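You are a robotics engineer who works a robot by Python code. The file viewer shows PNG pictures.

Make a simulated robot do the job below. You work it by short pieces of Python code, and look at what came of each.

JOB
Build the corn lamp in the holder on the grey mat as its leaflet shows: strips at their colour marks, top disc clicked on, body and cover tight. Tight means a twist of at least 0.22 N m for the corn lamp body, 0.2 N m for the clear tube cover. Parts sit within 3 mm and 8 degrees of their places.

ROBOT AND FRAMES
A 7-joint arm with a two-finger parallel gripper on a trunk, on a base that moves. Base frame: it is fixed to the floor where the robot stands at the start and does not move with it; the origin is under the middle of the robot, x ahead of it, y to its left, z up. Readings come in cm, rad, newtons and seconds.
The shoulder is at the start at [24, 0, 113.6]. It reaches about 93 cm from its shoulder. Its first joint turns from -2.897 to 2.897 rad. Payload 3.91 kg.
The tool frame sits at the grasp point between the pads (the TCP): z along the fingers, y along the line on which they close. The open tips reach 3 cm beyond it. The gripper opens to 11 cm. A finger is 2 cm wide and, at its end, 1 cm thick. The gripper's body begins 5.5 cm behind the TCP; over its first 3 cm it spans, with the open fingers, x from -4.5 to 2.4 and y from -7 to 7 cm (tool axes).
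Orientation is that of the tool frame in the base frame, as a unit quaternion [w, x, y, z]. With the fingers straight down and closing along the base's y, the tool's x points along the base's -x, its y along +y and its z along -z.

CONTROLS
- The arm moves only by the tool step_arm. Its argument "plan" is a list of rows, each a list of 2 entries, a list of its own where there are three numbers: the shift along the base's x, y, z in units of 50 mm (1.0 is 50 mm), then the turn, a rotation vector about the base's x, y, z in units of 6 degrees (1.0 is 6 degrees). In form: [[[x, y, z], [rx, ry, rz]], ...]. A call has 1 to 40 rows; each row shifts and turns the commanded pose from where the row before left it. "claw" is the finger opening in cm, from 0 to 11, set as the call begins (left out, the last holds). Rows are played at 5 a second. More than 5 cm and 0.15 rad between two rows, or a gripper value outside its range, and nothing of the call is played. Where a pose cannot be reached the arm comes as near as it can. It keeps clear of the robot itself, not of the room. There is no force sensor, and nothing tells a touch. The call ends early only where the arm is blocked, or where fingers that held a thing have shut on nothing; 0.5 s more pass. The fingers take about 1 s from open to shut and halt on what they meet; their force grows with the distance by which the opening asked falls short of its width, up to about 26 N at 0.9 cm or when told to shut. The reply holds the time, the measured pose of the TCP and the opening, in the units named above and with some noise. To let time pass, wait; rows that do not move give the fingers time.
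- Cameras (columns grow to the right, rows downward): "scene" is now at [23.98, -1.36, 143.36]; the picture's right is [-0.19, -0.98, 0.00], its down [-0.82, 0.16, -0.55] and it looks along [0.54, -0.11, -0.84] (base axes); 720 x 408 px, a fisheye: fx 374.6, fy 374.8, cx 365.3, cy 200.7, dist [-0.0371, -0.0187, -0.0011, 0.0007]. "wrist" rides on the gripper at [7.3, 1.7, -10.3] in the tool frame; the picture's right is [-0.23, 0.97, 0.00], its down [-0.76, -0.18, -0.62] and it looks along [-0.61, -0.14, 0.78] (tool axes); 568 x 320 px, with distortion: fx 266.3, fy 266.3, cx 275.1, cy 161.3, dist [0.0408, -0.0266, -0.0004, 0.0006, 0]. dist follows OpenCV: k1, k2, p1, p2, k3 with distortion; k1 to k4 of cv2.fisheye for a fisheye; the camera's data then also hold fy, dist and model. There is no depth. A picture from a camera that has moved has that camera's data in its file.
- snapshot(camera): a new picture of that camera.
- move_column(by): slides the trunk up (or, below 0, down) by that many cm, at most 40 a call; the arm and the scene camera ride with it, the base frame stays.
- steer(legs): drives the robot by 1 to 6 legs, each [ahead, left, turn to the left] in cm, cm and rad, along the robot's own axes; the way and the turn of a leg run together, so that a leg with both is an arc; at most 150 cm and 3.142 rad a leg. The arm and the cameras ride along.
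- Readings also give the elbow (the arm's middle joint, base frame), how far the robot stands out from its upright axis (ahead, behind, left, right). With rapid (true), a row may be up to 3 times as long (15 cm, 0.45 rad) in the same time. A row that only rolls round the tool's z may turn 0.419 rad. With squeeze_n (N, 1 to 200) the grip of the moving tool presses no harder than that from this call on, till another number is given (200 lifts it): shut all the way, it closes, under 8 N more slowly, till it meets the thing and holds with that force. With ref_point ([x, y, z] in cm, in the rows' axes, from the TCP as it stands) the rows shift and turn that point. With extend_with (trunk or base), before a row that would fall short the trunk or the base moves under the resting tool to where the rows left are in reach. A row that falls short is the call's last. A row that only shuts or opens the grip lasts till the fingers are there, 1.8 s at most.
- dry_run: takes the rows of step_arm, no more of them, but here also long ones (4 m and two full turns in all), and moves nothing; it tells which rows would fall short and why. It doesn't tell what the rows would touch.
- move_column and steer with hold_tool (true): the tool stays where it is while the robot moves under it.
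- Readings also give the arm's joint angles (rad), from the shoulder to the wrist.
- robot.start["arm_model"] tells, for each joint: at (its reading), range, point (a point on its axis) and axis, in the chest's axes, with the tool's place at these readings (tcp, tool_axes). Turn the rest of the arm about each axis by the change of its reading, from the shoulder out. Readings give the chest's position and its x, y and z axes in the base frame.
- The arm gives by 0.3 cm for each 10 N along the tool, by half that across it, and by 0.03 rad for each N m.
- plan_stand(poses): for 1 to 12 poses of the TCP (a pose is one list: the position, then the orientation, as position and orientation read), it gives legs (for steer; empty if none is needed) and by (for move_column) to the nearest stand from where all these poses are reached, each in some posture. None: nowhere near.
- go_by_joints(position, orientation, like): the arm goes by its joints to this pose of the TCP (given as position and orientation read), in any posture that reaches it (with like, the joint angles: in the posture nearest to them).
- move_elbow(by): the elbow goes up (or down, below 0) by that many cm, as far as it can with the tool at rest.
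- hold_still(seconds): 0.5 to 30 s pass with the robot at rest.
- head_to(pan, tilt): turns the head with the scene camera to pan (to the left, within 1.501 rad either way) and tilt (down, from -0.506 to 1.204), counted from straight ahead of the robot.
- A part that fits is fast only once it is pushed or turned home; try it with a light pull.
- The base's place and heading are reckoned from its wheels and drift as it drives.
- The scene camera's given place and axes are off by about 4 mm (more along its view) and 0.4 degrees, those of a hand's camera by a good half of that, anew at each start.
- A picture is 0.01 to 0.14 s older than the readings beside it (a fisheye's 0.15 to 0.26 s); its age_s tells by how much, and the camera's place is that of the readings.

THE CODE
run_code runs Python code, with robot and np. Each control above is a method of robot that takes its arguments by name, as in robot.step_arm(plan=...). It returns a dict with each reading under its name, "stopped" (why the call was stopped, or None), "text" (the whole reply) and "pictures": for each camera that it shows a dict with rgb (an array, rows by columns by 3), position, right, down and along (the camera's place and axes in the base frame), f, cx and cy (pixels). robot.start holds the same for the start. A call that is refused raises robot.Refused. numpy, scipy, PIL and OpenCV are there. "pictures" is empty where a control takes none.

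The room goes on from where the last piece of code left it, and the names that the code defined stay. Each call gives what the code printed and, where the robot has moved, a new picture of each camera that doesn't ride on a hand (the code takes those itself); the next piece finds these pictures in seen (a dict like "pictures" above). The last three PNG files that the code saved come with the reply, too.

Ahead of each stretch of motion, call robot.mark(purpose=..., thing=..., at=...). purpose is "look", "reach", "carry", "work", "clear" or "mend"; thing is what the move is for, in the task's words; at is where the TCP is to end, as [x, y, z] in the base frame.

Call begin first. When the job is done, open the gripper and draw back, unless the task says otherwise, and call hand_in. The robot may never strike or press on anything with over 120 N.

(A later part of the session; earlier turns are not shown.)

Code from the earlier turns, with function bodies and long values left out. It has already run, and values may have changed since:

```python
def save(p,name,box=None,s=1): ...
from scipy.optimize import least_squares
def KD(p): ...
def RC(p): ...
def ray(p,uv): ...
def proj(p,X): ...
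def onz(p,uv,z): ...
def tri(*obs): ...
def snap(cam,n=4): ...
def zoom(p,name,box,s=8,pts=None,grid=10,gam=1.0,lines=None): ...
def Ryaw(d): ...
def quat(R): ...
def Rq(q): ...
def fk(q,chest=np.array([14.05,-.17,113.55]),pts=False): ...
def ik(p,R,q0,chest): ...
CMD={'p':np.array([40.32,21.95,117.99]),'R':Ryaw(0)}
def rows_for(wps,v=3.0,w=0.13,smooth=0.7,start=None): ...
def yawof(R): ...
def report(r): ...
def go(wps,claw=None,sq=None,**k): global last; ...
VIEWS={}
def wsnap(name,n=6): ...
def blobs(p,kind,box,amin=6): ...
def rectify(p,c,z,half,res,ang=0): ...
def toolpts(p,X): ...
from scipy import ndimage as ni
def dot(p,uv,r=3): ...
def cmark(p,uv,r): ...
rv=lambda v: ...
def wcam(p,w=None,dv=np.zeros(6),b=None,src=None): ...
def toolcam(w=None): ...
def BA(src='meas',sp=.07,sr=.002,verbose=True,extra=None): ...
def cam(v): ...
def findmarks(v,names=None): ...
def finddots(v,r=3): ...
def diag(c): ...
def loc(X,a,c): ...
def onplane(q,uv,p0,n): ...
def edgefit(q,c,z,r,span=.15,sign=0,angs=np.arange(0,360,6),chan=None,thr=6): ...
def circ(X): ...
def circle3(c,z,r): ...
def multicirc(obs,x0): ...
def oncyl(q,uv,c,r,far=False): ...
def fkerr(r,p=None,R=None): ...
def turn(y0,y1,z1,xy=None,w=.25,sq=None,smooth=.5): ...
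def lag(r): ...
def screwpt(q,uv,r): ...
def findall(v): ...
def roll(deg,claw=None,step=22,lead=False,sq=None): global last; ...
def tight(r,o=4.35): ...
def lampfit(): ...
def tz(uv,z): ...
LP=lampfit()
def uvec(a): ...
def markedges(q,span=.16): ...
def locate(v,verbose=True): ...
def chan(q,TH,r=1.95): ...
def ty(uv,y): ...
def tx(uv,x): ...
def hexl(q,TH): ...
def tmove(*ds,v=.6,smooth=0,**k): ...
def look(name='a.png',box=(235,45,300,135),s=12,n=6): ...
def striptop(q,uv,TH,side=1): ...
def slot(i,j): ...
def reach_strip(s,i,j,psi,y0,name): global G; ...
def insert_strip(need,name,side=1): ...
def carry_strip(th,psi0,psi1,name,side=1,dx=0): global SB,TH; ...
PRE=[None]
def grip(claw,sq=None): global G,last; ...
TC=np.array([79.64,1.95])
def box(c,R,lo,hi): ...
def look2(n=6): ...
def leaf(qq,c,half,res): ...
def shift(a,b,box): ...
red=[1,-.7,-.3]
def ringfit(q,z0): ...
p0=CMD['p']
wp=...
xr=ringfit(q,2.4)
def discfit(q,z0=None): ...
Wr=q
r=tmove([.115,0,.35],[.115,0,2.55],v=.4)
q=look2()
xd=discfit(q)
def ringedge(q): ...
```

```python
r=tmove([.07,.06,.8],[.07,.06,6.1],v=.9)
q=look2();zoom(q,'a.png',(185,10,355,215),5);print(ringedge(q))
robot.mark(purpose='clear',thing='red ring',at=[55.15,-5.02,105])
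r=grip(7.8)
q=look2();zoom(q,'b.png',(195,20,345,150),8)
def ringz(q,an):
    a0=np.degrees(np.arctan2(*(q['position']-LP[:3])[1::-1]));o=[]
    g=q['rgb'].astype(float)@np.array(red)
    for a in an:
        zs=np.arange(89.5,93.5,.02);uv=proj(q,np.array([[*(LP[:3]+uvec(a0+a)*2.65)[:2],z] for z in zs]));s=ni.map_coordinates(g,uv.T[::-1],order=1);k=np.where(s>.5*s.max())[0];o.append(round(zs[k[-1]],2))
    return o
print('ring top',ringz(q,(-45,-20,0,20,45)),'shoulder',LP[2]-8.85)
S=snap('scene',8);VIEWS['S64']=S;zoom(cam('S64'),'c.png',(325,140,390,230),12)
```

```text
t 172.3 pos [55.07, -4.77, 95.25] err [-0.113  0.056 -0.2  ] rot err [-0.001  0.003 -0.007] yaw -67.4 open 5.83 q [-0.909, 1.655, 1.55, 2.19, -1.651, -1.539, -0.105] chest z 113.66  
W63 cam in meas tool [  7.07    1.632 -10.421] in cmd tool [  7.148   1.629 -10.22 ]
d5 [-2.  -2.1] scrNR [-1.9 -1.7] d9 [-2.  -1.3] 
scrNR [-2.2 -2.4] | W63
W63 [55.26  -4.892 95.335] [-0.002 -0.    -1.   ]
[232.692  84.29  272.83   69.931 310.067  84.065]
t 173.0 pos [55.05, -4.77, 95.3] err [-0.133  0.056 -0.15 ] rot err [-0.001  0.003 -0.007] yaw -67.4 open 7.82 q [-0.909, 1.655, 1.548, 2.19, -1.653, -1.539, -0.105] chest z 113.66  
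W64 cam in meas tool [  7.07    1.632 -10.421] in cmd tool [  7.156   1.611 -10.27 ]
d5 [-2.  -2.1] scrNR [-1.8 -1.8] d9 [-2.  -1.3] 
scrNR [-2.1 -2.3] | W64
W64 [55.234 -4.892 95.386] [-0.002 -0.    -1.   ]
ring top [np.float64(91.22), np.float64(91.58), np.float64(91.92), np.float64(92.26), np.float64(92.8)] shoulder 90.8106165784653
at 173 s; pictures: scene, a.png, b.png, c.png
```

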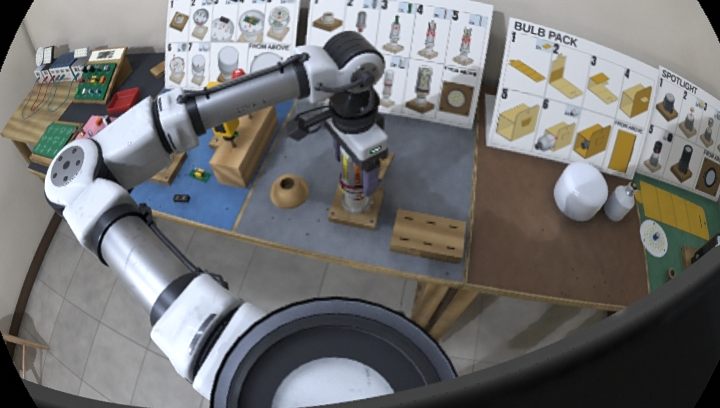

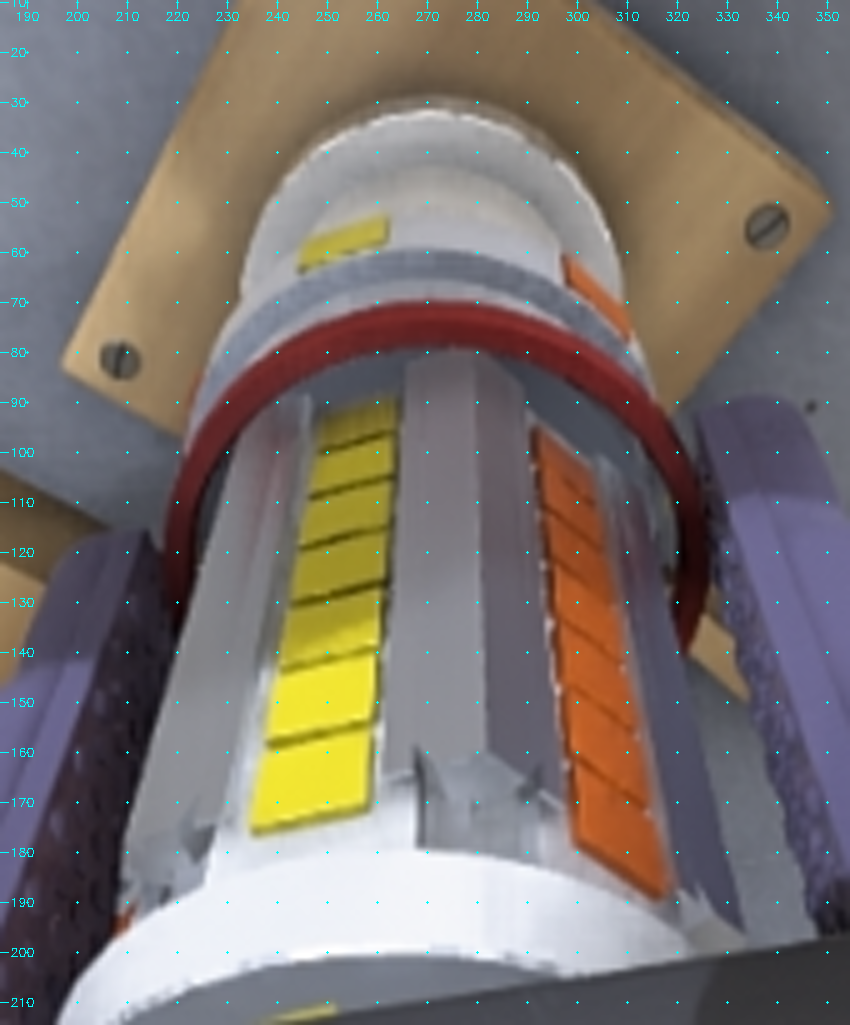

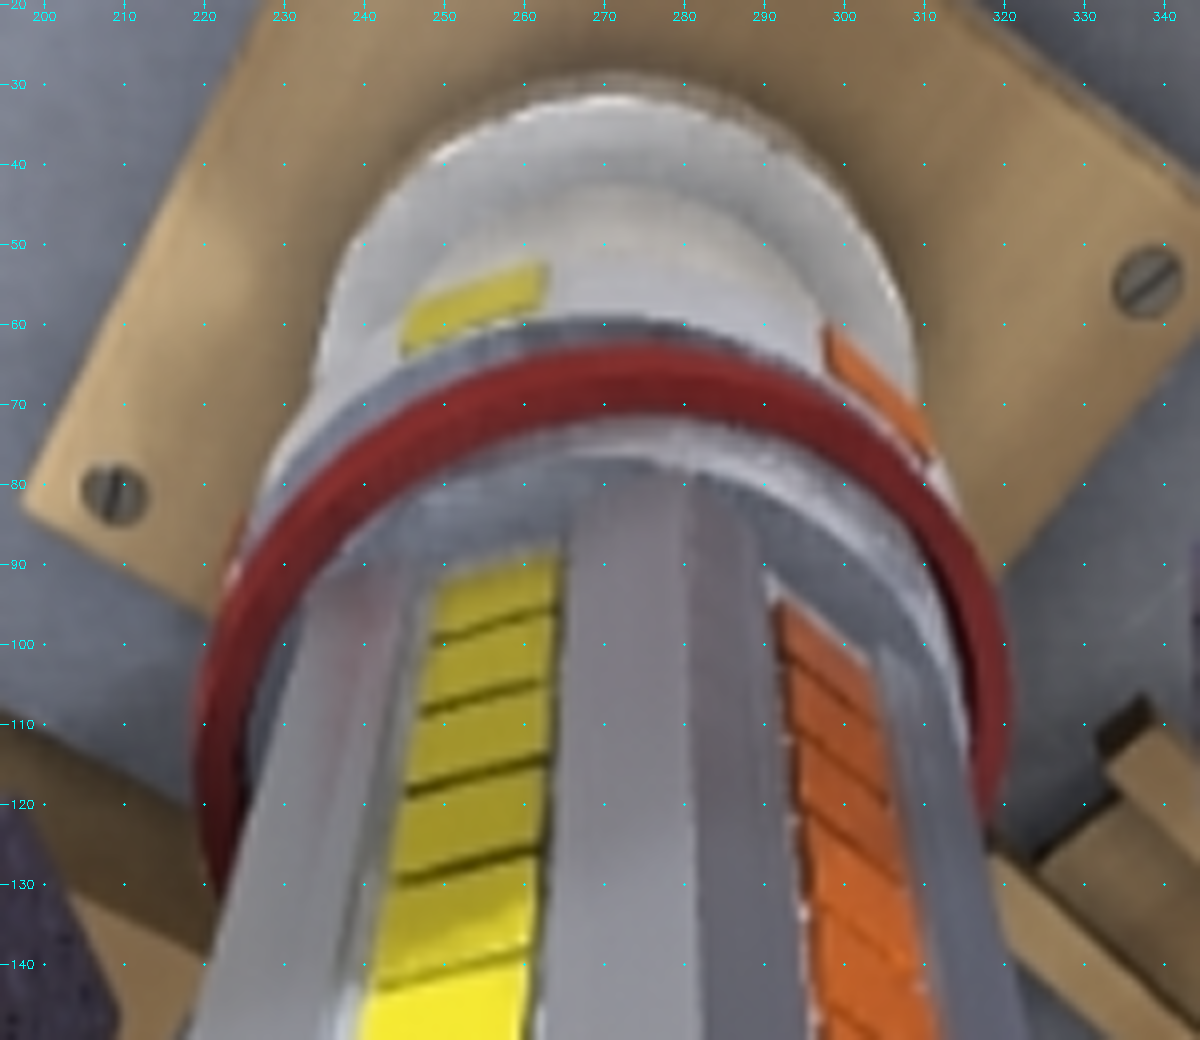

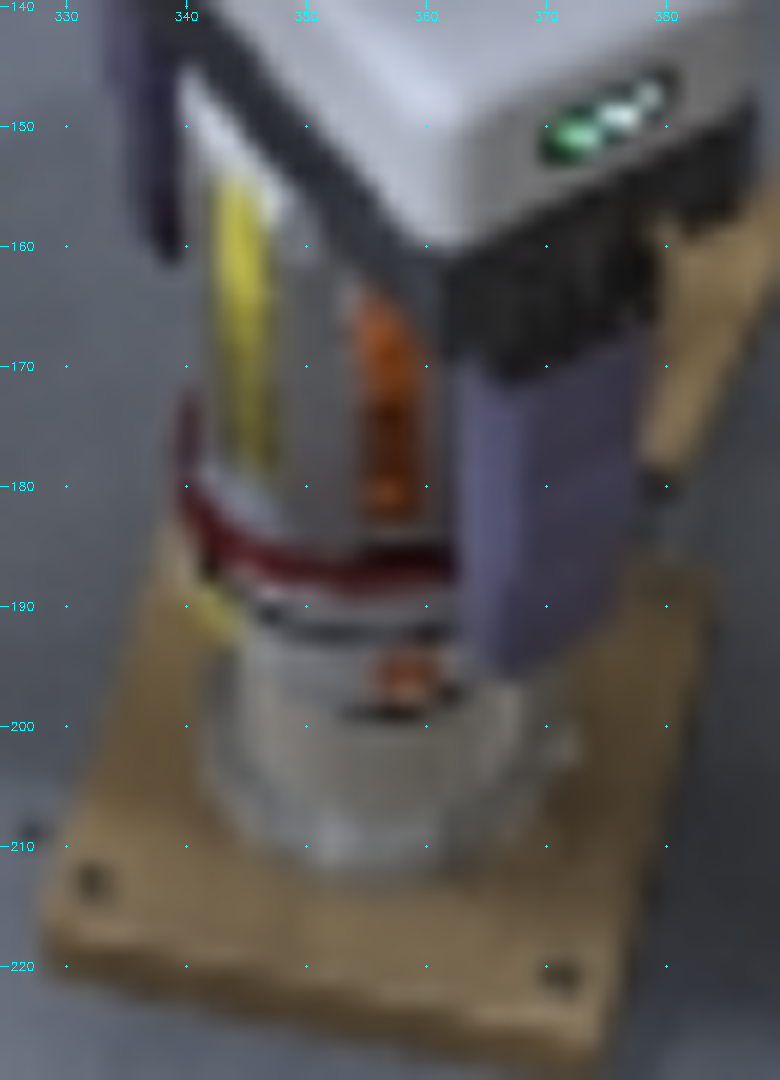

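```python
def ring3(q,x0=None,draw=None):
    g=q['rgb'].astype(float)@np.array(red);a0=np.degrees(np.arctan2(*(q['position']-LP[:3])[1::-1]))
    c=proj(q,np.r_[LP[:2],91.6]);Ein=[];Eout=[]
    for a in range(-85,86,5):
        e=proj(q,np.r_[(LP[:3]+uvec(a0+a)*2.8)[:2],91.6]);u=(e-c)/np.linalg.norm(e-c);ss=np.arange(-9,9,.1);uv=e+ss[:,None]*u
        col=np.stack([ni.map_coordinates(q['rgb'][...,i].astype(float),uv.T[::-1],order=1) for i in range(3)],1)
        s=(col[:,0]-col[:,1])/(col.sum(1)+20);s[col[:,1]>1.35*col[:,2]+8]=0
        if s.max()<.2:continue
        lab,n=ni.label(s>.45*s.max());k=np.where(lab==lab[s.argmax()])[0];Ein.append(uv[k[0]]);Eout.append(uv[k[-1]])
    def f(x):
        R=rv([x[3],x[4],0]);o=[]
        for e,r_,h in((Ein,2.65,0),(Eout,2.95,-x[5])):
            cc=x[:3]+R[:,2]*h;d=ray(q,np.array(e));X=q['position']+d*((cc-q['position'])@R[:,2]/(d@R[:,2]))[:,None];o.append(np.linalg.norm(X-cc,axis=1)-r_)
        return np.r_[np.concatenate(o),(x[:2]-LP[:2])*.4]
    s=least_squares(f,[*LP[:2],91.8,0,0,.5],loss='soft_l1',f_scale=.02);x=s.x;n=rv([x[3],x[4],0])[:,2]
    print('ring',x,'tilt',np.degrees(np.arccos(n[2])).round(1),'high side az',np.degrees(np.arctan2(-n[1],-n[0])).round(0)%360,len(Ein),s.fun.std().round(3));return x
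ring3(q);print('fingers az',yawof(q['RT'])+270)
r=robot.hold_still(seconds=1);q=look2();ring3(q)
```

```text
ring [55.27  -4.992 92.018 -0.049  0.185  0.299] tilt 11.0 high side az 195.0 35 0.025
fingers az 202.59651908342795
W65 cam in meas tool [  7.07    1.632 -10.421] in cmd tool [  7.156   1.611 -10.27 ]
d5 [-2.1 -2.1] scrNR [-1.9 -1.8] d9 [-2.1 -1.3] 
scrNR [-2.1 -2.4] | W65
W65 [55.237 -4.894 95.386] [-0.002 -0.    -1.   ]
ring [55.269 -4.989 92.029 -0.051  0.189  0.296] tilt 11.2 high side az 195.0 35 0.024
at 174 s; pictures: scene
```

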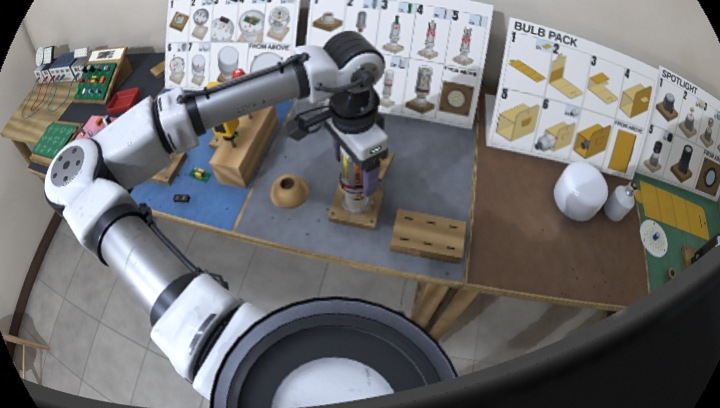

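```python
robot.mark(purpose='mend',thing='red ring',at=[55.12,-5.04,95.1])
d=(LP[:3]-q['T'])@q['RT'];print(d)
r=tmove([d[0],d[1]+.03,-.6],v=.6)
r=grip(5.25,6)
r=tmove([0,0,.45],[0,-.08,.9],v=.22)
q=look2();ring3(q);zoom(q,'b.png',(195,20,345,150),8)
```

```text
[-0.087 -0.137 -4.274]
t 174.7 pos [55.12, -4.9, 96.04] err [ 0.001  0.048 -0.01 ] rot err [-0.001  0.003 -0.007] yaw -67.4 open 7.82 q [-0.909, 1.662, 1.534, 2.194, -1.667, -1.548, -0.108] chest z 113.66  
t 176.9 pos [55.12, -4.9, 96.04] err [ 0.001  0.048 -0.01 ] rot err [-0.001  0.003 -0.007] yaw -67.4 open 5.42 q [-0.909, 1.662, 1.534, 2.194, -1.667, -1.548, -0.108] chest z 113.66  
t 178.5 pos [55.07, -4.81, 95.18] err [0.025 0.169 0.03 ] rot err [-0.002  0.001 -0.004] yaw -67.3 open 5.17 q [-0.909, 1.66, 1.559, 2.196, -1.649, -1.529, -0.113] chest z 113.67  
W66 cam in meas tool [  7.137   1.527 -10.45 ] in cmd tool [  7.288   1.665 -10.47 ]
d5 [ 0.1 -1.6] scrFL [-0.  -2.3] scrNR [-0.5 -1.6] d9 [-1.7 -1.2] 
scrFL [ 0.1 -2.3] scrNR [-0.7 -2.4] | W66
W66 [55.128 -4.988 95.153] [-0.    -0.001 -1.   ]
ring [55.144 -4.977 91.257 -0.011  0.039  0.251] tilt 2.3 high side az 196.0 30 0.015
at 179 s; pictures: scene, b.png
```

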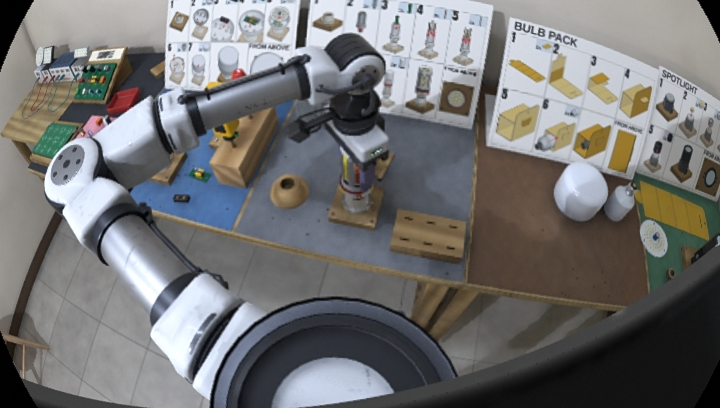

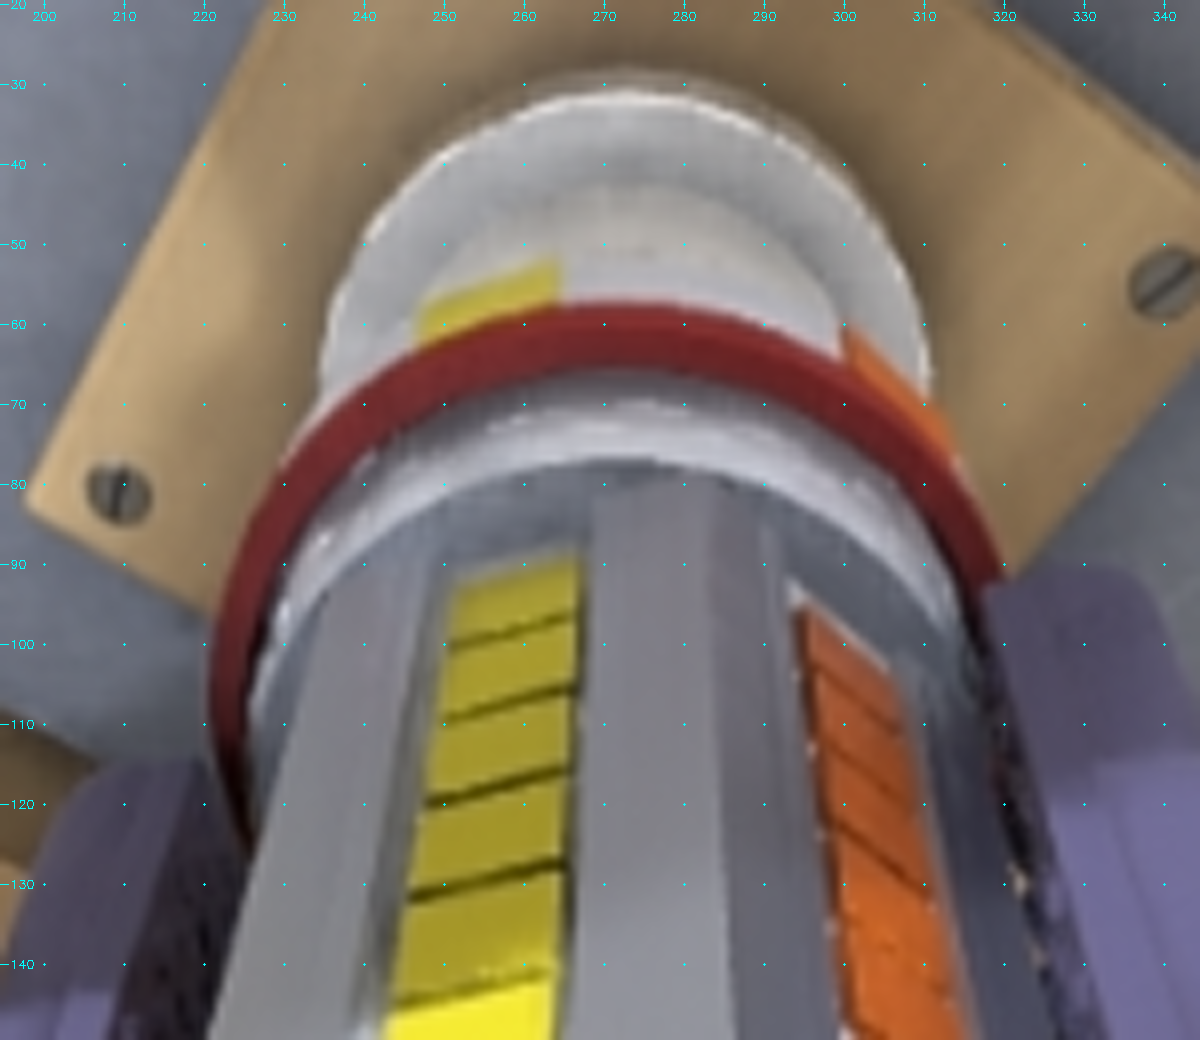

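```python
robot.mark(purpose='clear',thing='red ring',at=[55.1,-5,105])
r=grip(8.2,200)
robot.mark(purpose='reach',thing='clear tube cover',at=[79.64,1.95,90.6])
wp=[([55.1,-5,105.5],-67.3),([63,-2.8,106],-20),([74,.3,103],40),([79.64,1.95,99],66.6),([79.64,1.95,96.5],66.6)]
print(robot.dry_run(plan=rows_for(wp,w=.145)[0])['text'])
r=go(wp,w=.145)
q=look2();save(q,'a.png',None,2.5)
zoom(q,'b.png',(205,0,345,150),8,gam=.8,lines=[proj(q,circle3(TC,82.2,3)),proj(q,circle3(TC,91.7,3))])
S=snap('scene',8);VIEWS['S67']=S;zoom(cam('S67'),'c.png',(325,125,390,230),11,gam=.8)
```

```text
t 179.3 pos [54.92, -5.05, 95.14] err [-0.125 -0.071 -0.01 ] rot err [-0.002  0.001 -0.004] yaw -67.3 open 8.2 q [-0.908, 1.66, 1.559, 2.199, -1.649, -1.529, -0.117] chest z 113.68  
every row is in reach
t 184.3 pos [79.68, 1.88, 96.37] err [ 0.04 -0.07 -0.13] rot err [ 0.002  0.001 -0.005] yaw 66.3 open 8.2 q [-0.592, 1.756, 1.747, 1.22, -1.803, -1.473, -1.761] chest z 113.68  
W67 cam in meas tool [  7.408   1.799 -10.425] in cmd tool [  7.459   1.752 -10.29 ]
d7 [-0.4 -2.3] 
| W67
W67 [79.729  2.038 96.43 ] [-0.001  0.002 -1.   ]
at 184 s; pictures: scene, a.png, b.png, c.png
```

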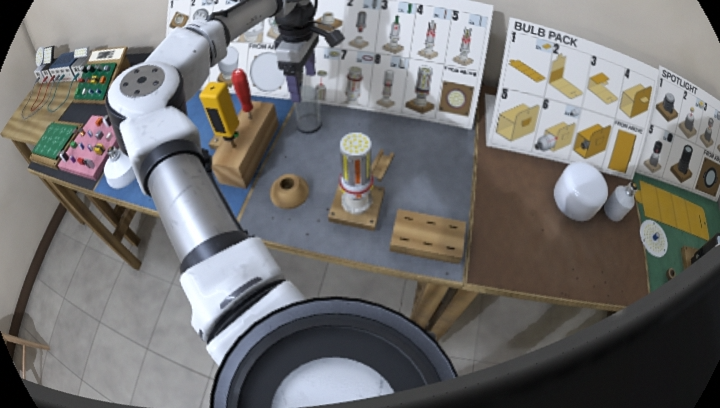

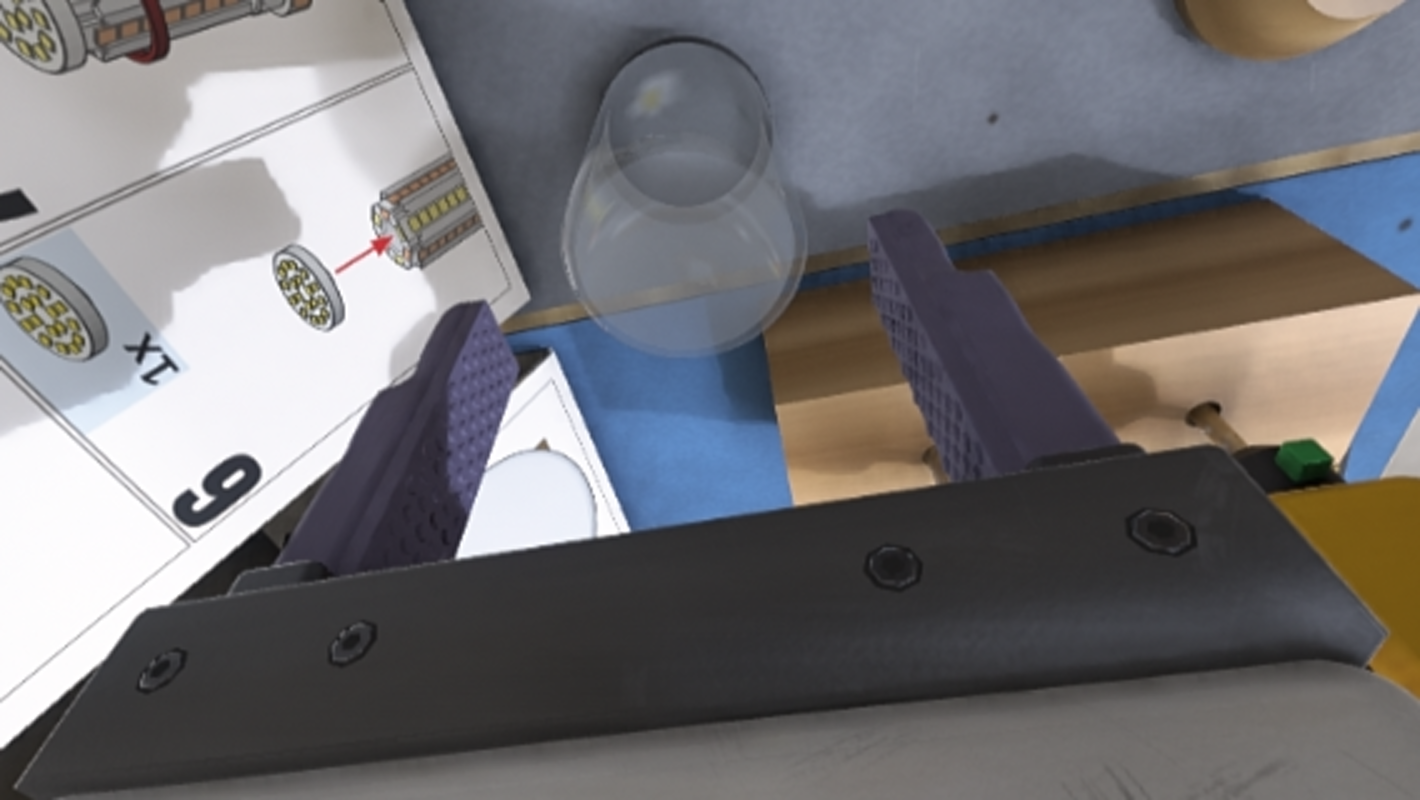

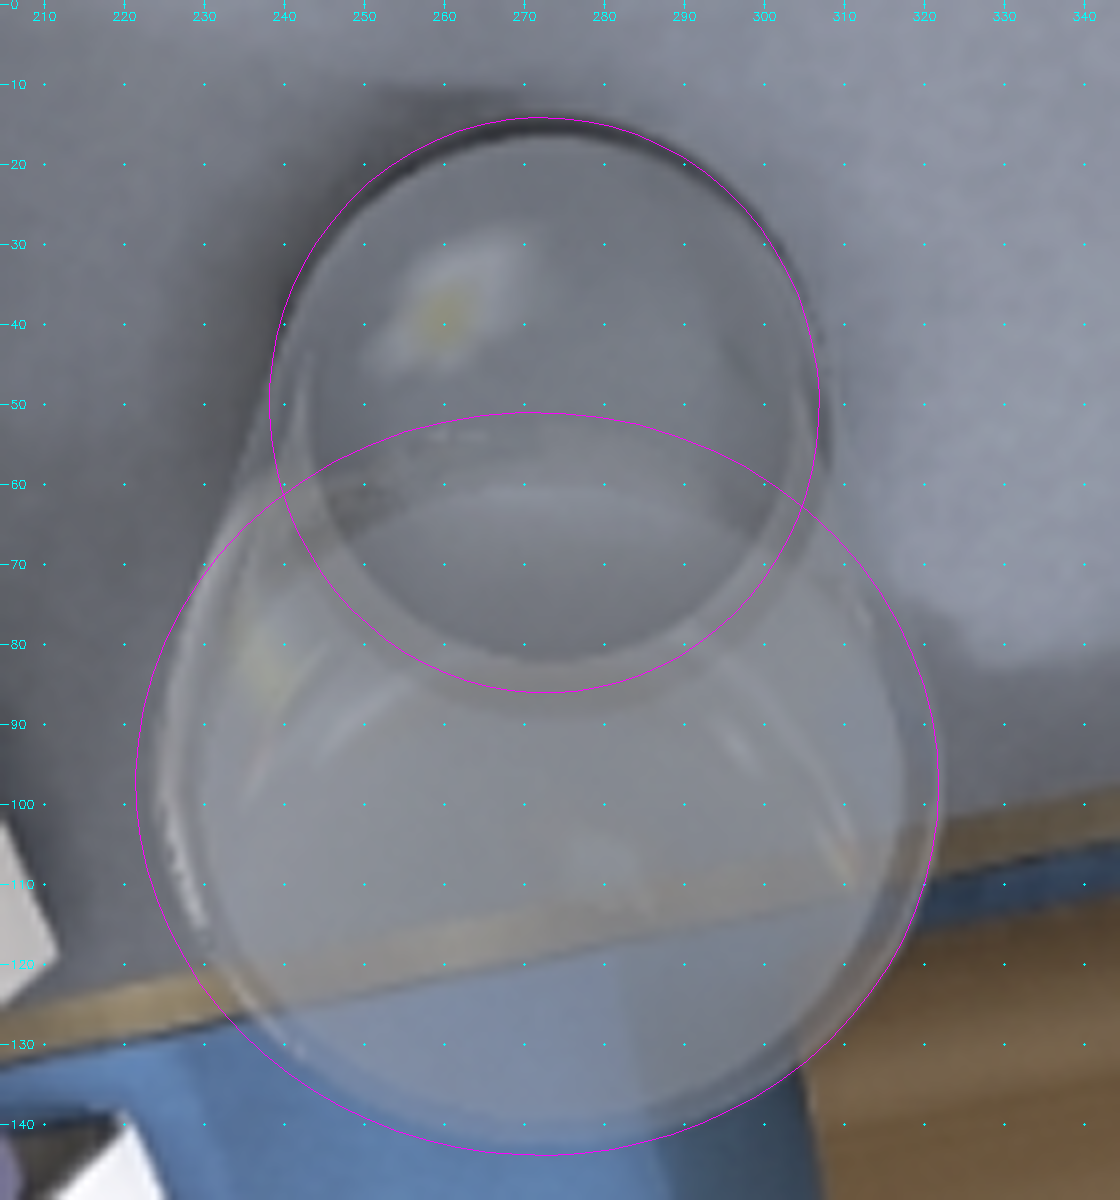

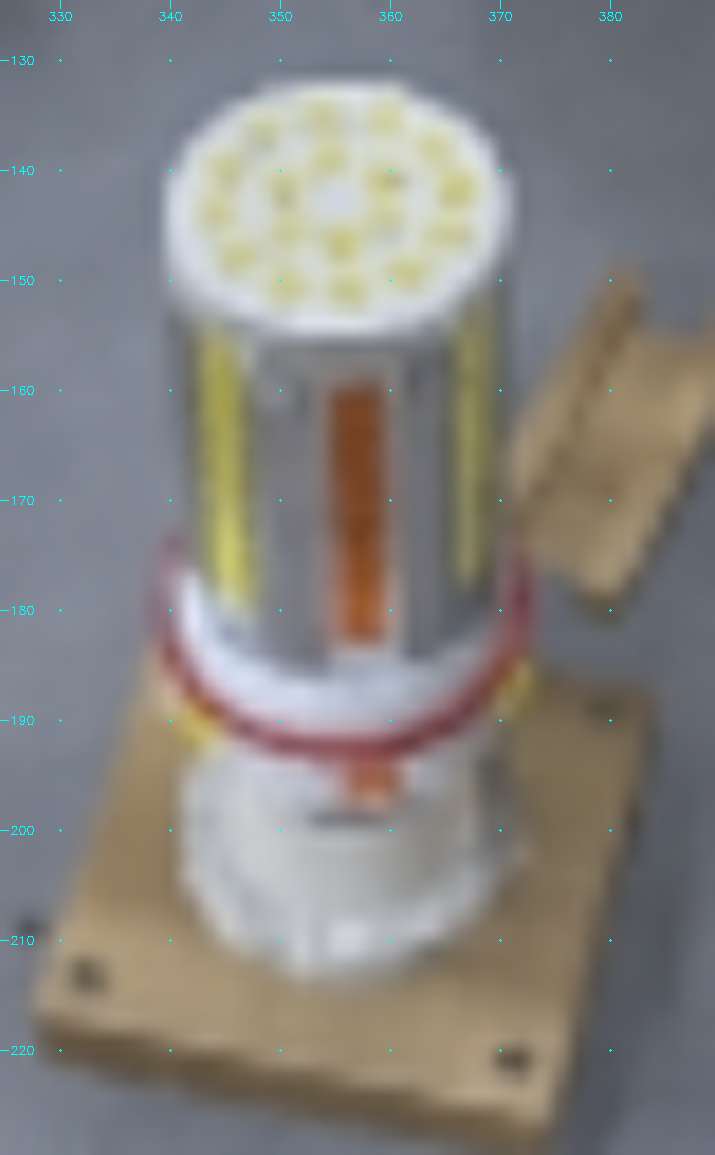

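```python
def tubefit(q,zb,c0=(0,0)):
    t=toolcam();t['rgb']=q['rgb'];e=edgefit(t,c0,zb,2.97,.22,1,np.arange(-55,90,5),thr=3);X=onz(t,e,zb)
    s=least_squares(lambda x:np.hypot(X[:,0]-x[0],X[:,1]-x[1])-2.97,c0,loss='soft_l1',f_scale=.02);print('tube foot in tool',s.x,len(e),circ(X)[0]);return s.x
c0=(np.r_[TC,82.2]-q['T'])@q['RT'];print(c0)
x=tubefit(q,c0[2],c0[:2]+[0,.08])
t=toolcam();pts=np.array([(223.5,97),(322.5,97),(273,142.3),(240,131.3),(306,131),(228,118),(318,116)]);print(circ(onz(t,pts,c0[2]-9.5)))
r=tmove([x[0],x[1],2],[x[0],x[1],5.8],v=1.5,smooth=.6)
q=look2();save(q,'a.png',None,2.5);ZB=q['T'][2]-82.2;x=tubefit(q,ZB)
t=toolcam();t['rgb']=q['rgb'];zoom(t,'b.png',(190,10,355,215),6,gam=.8,lines=[proj(t,circle3([0,0],ZB,2.97)),proj(t,circle3([0,0],ZB-9.5,2.95))])
```

```text
[ 0.136  0.02  14.229]
tube foot in tool [0.16  0.126] 28 [0.005 0.056 3.118]
(array([0.178, 0.113, 2.968]), np.float64(0.024876057404442892), 7)
t 185.8 pos [79.55, 1.86, 90.75] err [0.089 0.007 0.05 ] rot err [ 0.003  0.002 -0.003] yaw 66.4 open 8.2 q [-0.588, 1.684, 1.803, 1.234, -1.756, -1.395, -1.775] chest z 113.68  
W68 cam in meas tool [  7.473   1.761 -10.311] in cmd tool [  7.449   1.67  -10.35 ]
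d7 [ 0.1 -0. ] 
| W68
W68 [79.553  1.859 90.749] [-0.002  0.003 -1.   ]
tube foot in tool [-0.076 -0.02 ] 29 [-0.134 -0.041  3.023]
at 186 s; pictures: scene, a.png, b.png
```

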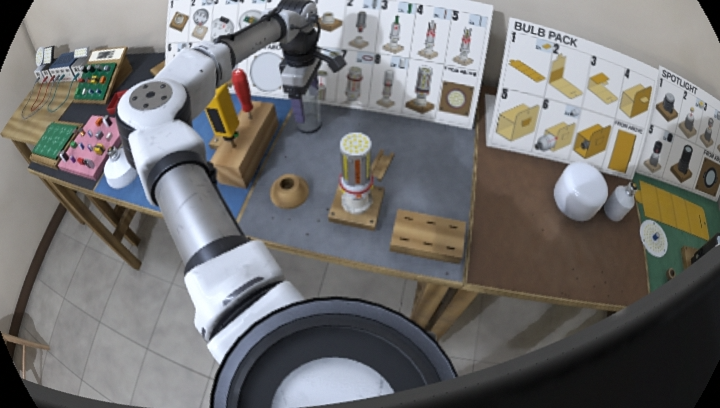

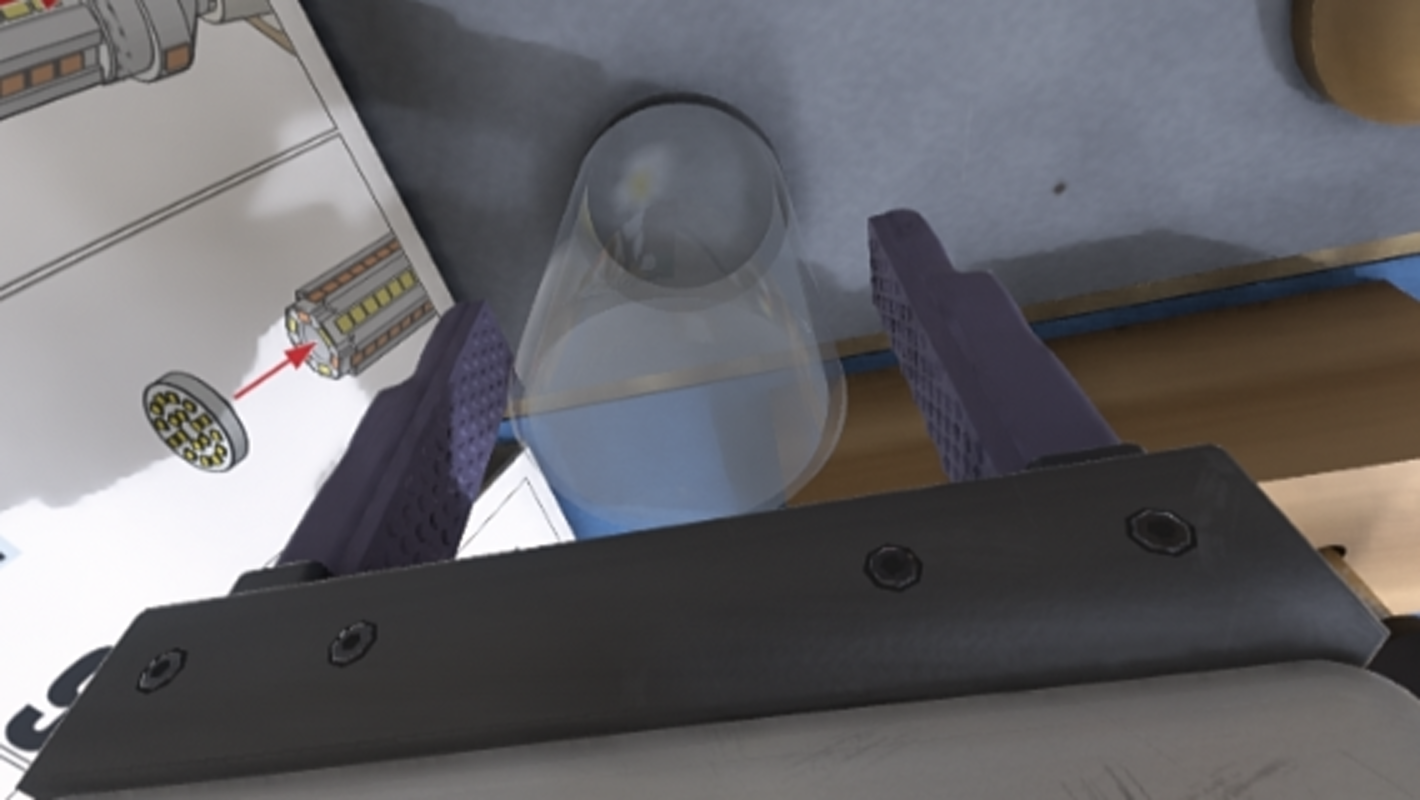

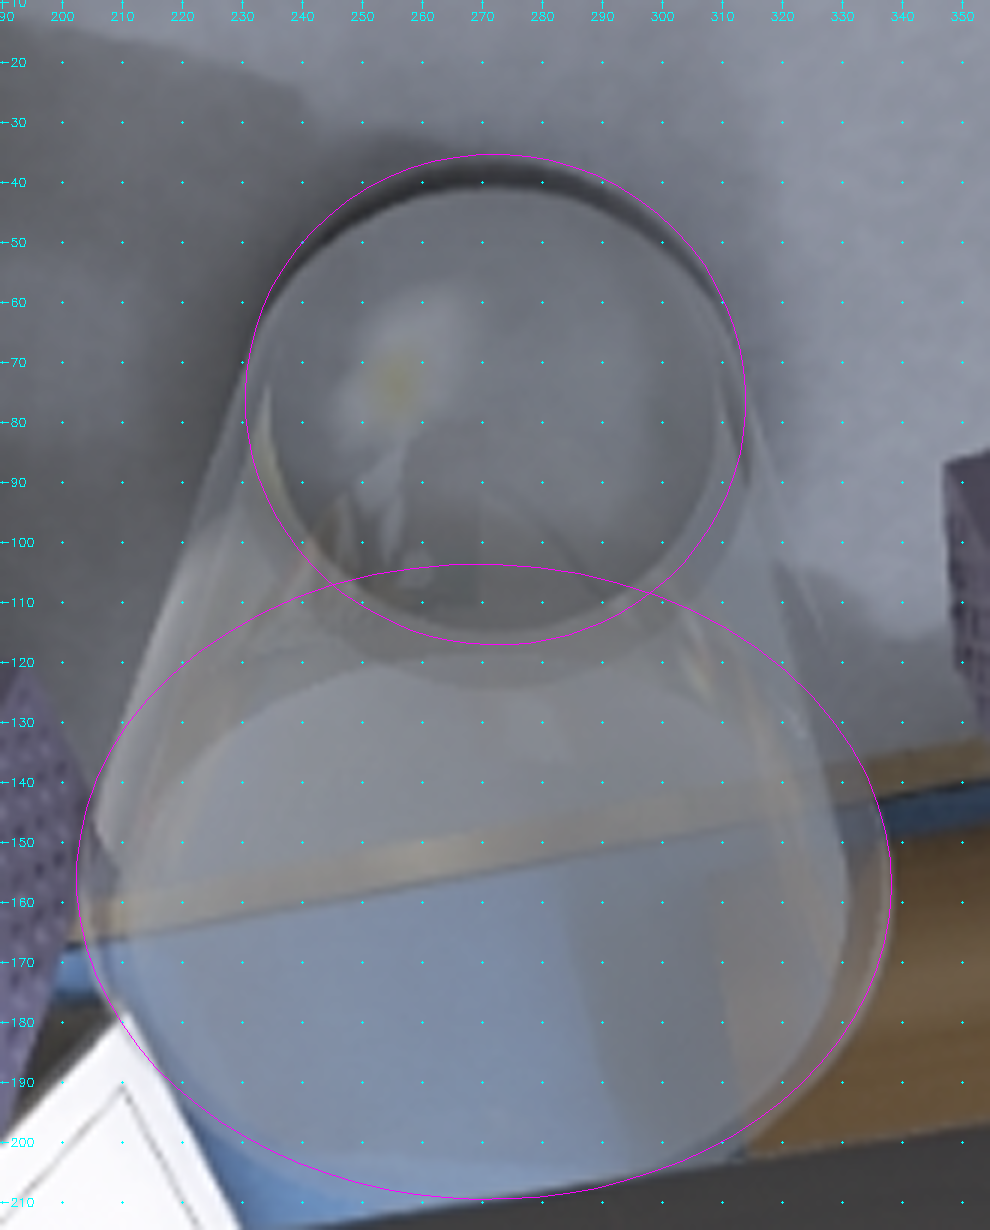

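```python
r=grip(0,16)
assert 5.6<r['opening']<6.05
robot.mark(purpose='carry',thing='clear tube cover',at=[55.15,-5.02,100.3])
p0=CMD['p']
wp=[([p0[0],p0[1],93],66.6,2),([75,.5,106],71),([64,-2.6,111],81),([55.15,-5.04,111],90),([55.15,-5.04,109.7],90,.7)]
print(robot.dry_run(plan=rows_for(wp)[0])['text'])
r=go(wp)
q=look2();save(q,'a.png',None,2.5);xt=tubefit(q,ZB)
print('lamp in tool',(LP[:3]+[0,0,.85]-q['T'])@q['RT'])
M=np.array([uvec(a+LP[3])*.8 for a in range(0,360,60)]+[uvec(a+LP[3])*1.7 for a in range(0,360,30)])+LP[:3]+[0,0,.85]
zoom(q,'b.png',(215,5,330,135),9,gam=1.3,pts=proj(q,M),lines=[proj(t,circle3(xt,ZB,2.97))])
```

```text
t 187.4 pos [79.56, 1.85, 90.74] err [ 0.099 -0.003  0.04 ] rot err [ 0.003  0.002 -0.003] yaw 66.4 open 5.88 q [-0.588, 1.684, 1.803, 1.234, -1.756, -1.395, -1.775] chest z 113.68  
every row is in reach
t 191.2 pos [55.0, -4.88, 109.73] err [-0.15  0.16  0.03] rot err [-0.003  0.    -0.001] yaw 89.9 open 5.9 q [-0.939, 1.929, 1.3, 2.086, -2.014, -1.614, -2.777] chest z 113.58  
W69 cam in meas tool [  7.482   1.699 -10.389] in cmd tool [  7.29   1.86 -10.44]
d1 [-0.2  0.1] d5 [0.1 0.2] 
| W69
W69 [ 54.981  -4.903 109.756] [-0.    -0.003 -1.   ]
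tube foot in tool [-0.075 -0.007] 29 [-0.125 -0.02   3.013]
lamp in tool [ 0.095 -0.171  9.246]
at 191 s; pictures: scene, a.png, b.png
```

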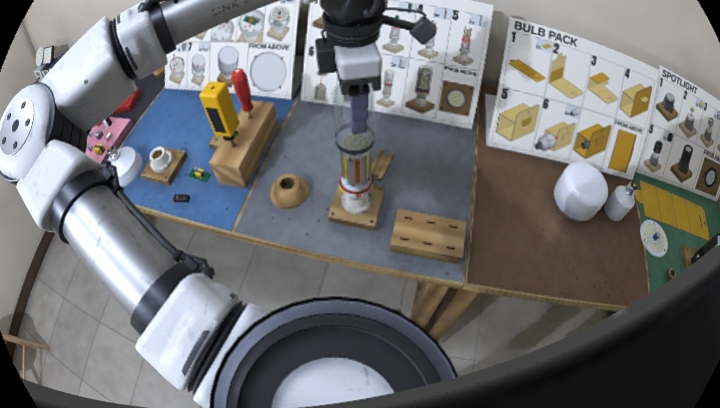

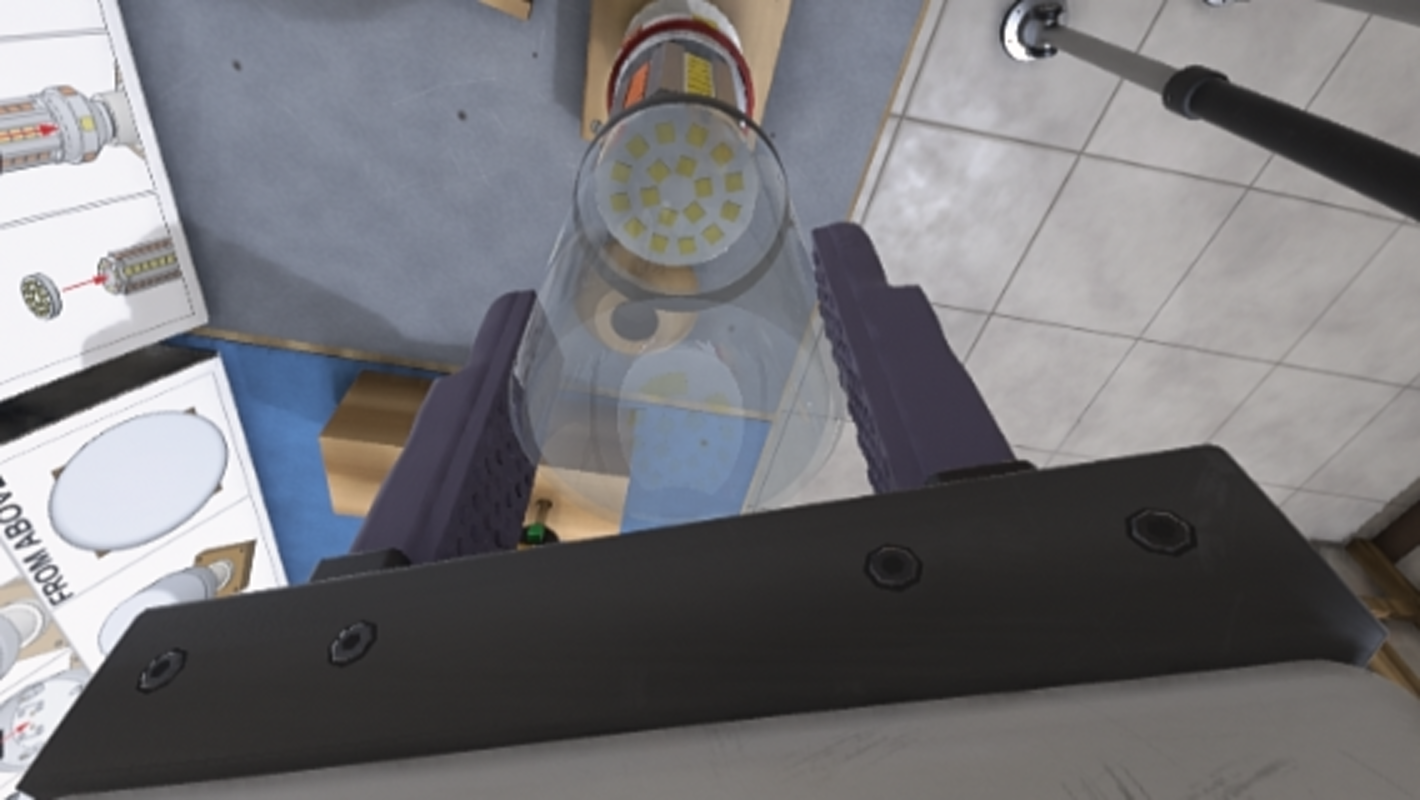

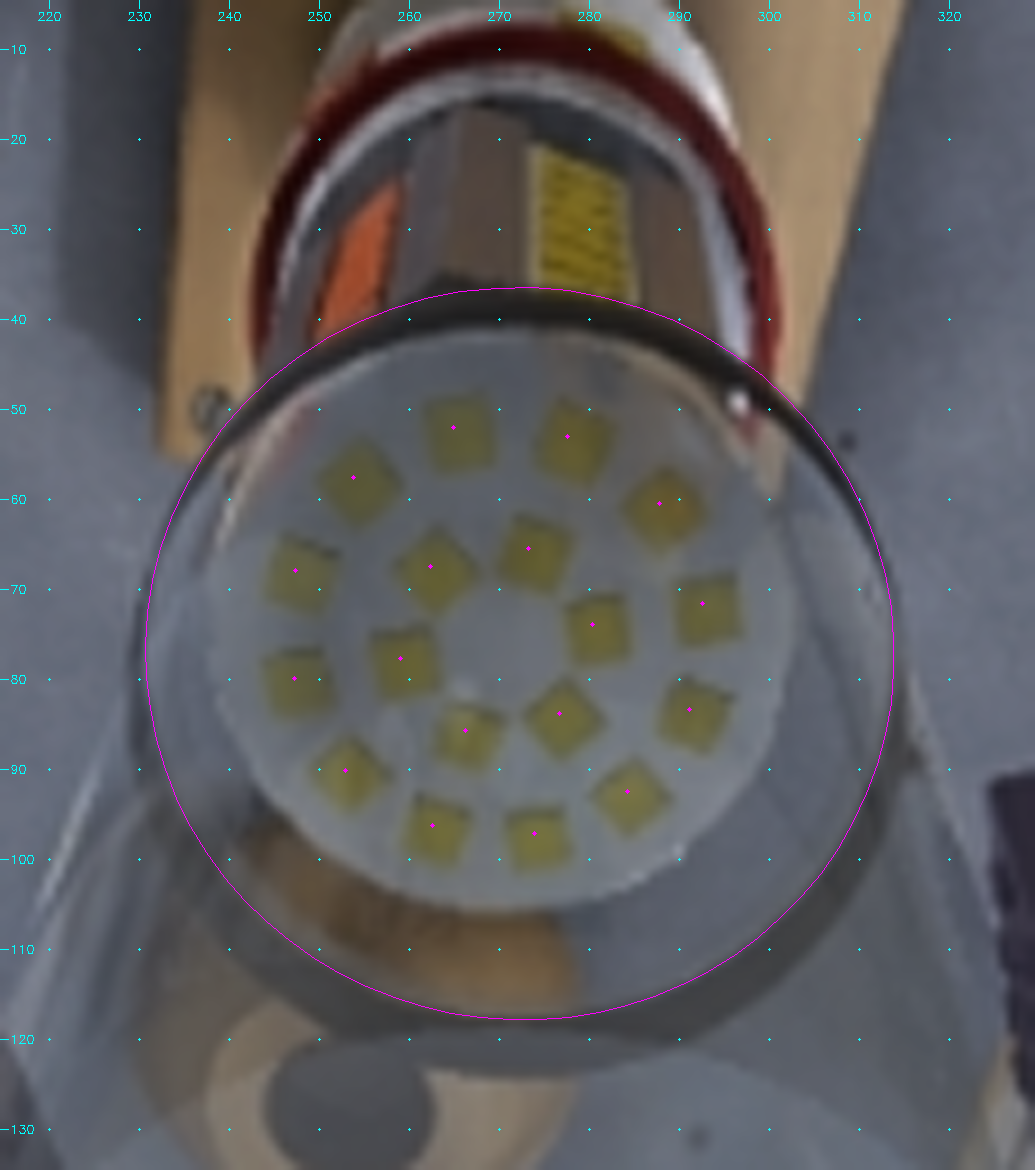

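```python
r=tmove([.13,-.135,.4],[.13,-.135,2.9],v=.5)
q=look2();d=(np.r_[LP[:2],q['T'][2]-ZB]-q['T'])@q['RT'];d[:2]-=xt;print('need',d,'foot z',q['T'][2]-ZB)
if r['position'][2]-CMD['p'][2]<.3:
    dz=q['T'][2]-ZB-91.8
    r=tmove([d[0]*.6,d[1]*.6,1],[d[0]*.6,d[1]*.6,dz],v=.9,smooth=.5)
    q=look2();d=(np.r_[LP[:2],q['T'][2]-ZB]-q['T'])@q['RT'];d[:2]-=xt;print('need',d,'foot z',q['T'][2]-ZB)
zoom(q,'b.png',(195,5,350,215),6,gam=1.0)
S=snap('scene',8);VIEWS['S70']=S;zoom(cam('S70'),'c.png',(325,115,390,220),11,gam=.8)
```

```text
t 192.7 pos [55.13, -5.13, 106.74] err [-0.155  0.04  -0.06 ] rot err [-0.003  0.    -0.001] yaw 89.9 open 5.9 q [-0.93, 1.894, 1.358, 2.115, -1.957, -1.576, -2.793] chest z 113.58  
W70 cam in meas tool [  7.372   1.65  -10.409] in cmd tool [  7.3     1.815 -10.37 ]
d4 [-0.1 -1. ] d5 [-0.  -1.2] 
| W70
W70 [ 55.146  -5.029 106.816] [ 0.    -0.002 -1.   ]
need [0.05  0.002 8.549] foot z 98.2675363513313
t 194.7 pos [55.16, -5.08, 100.55] err [-0.124  0.12   0.218] rot err [-0.003  0.003 -0.003] yaw 89.8 open 5.89 q [-0.916, 1.826, 1.494, 2.168, -1.827, -1.491, -2.82] chest z 113.65  
W71 cam in meas tool [  7.464   1.708 -10.424] in cmd tool [  7.31    1.824 -10.668]
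d5 [ 0.  -0.2] 
| W71
W71 [ 55.164  -5.068 100.555] [-0.003 -0.003 -1.   ]
need [ 0.008 -0.005  8.548] foot z 92.00671590438584
at 195 s; pictures: scene, b.png, c.png
```

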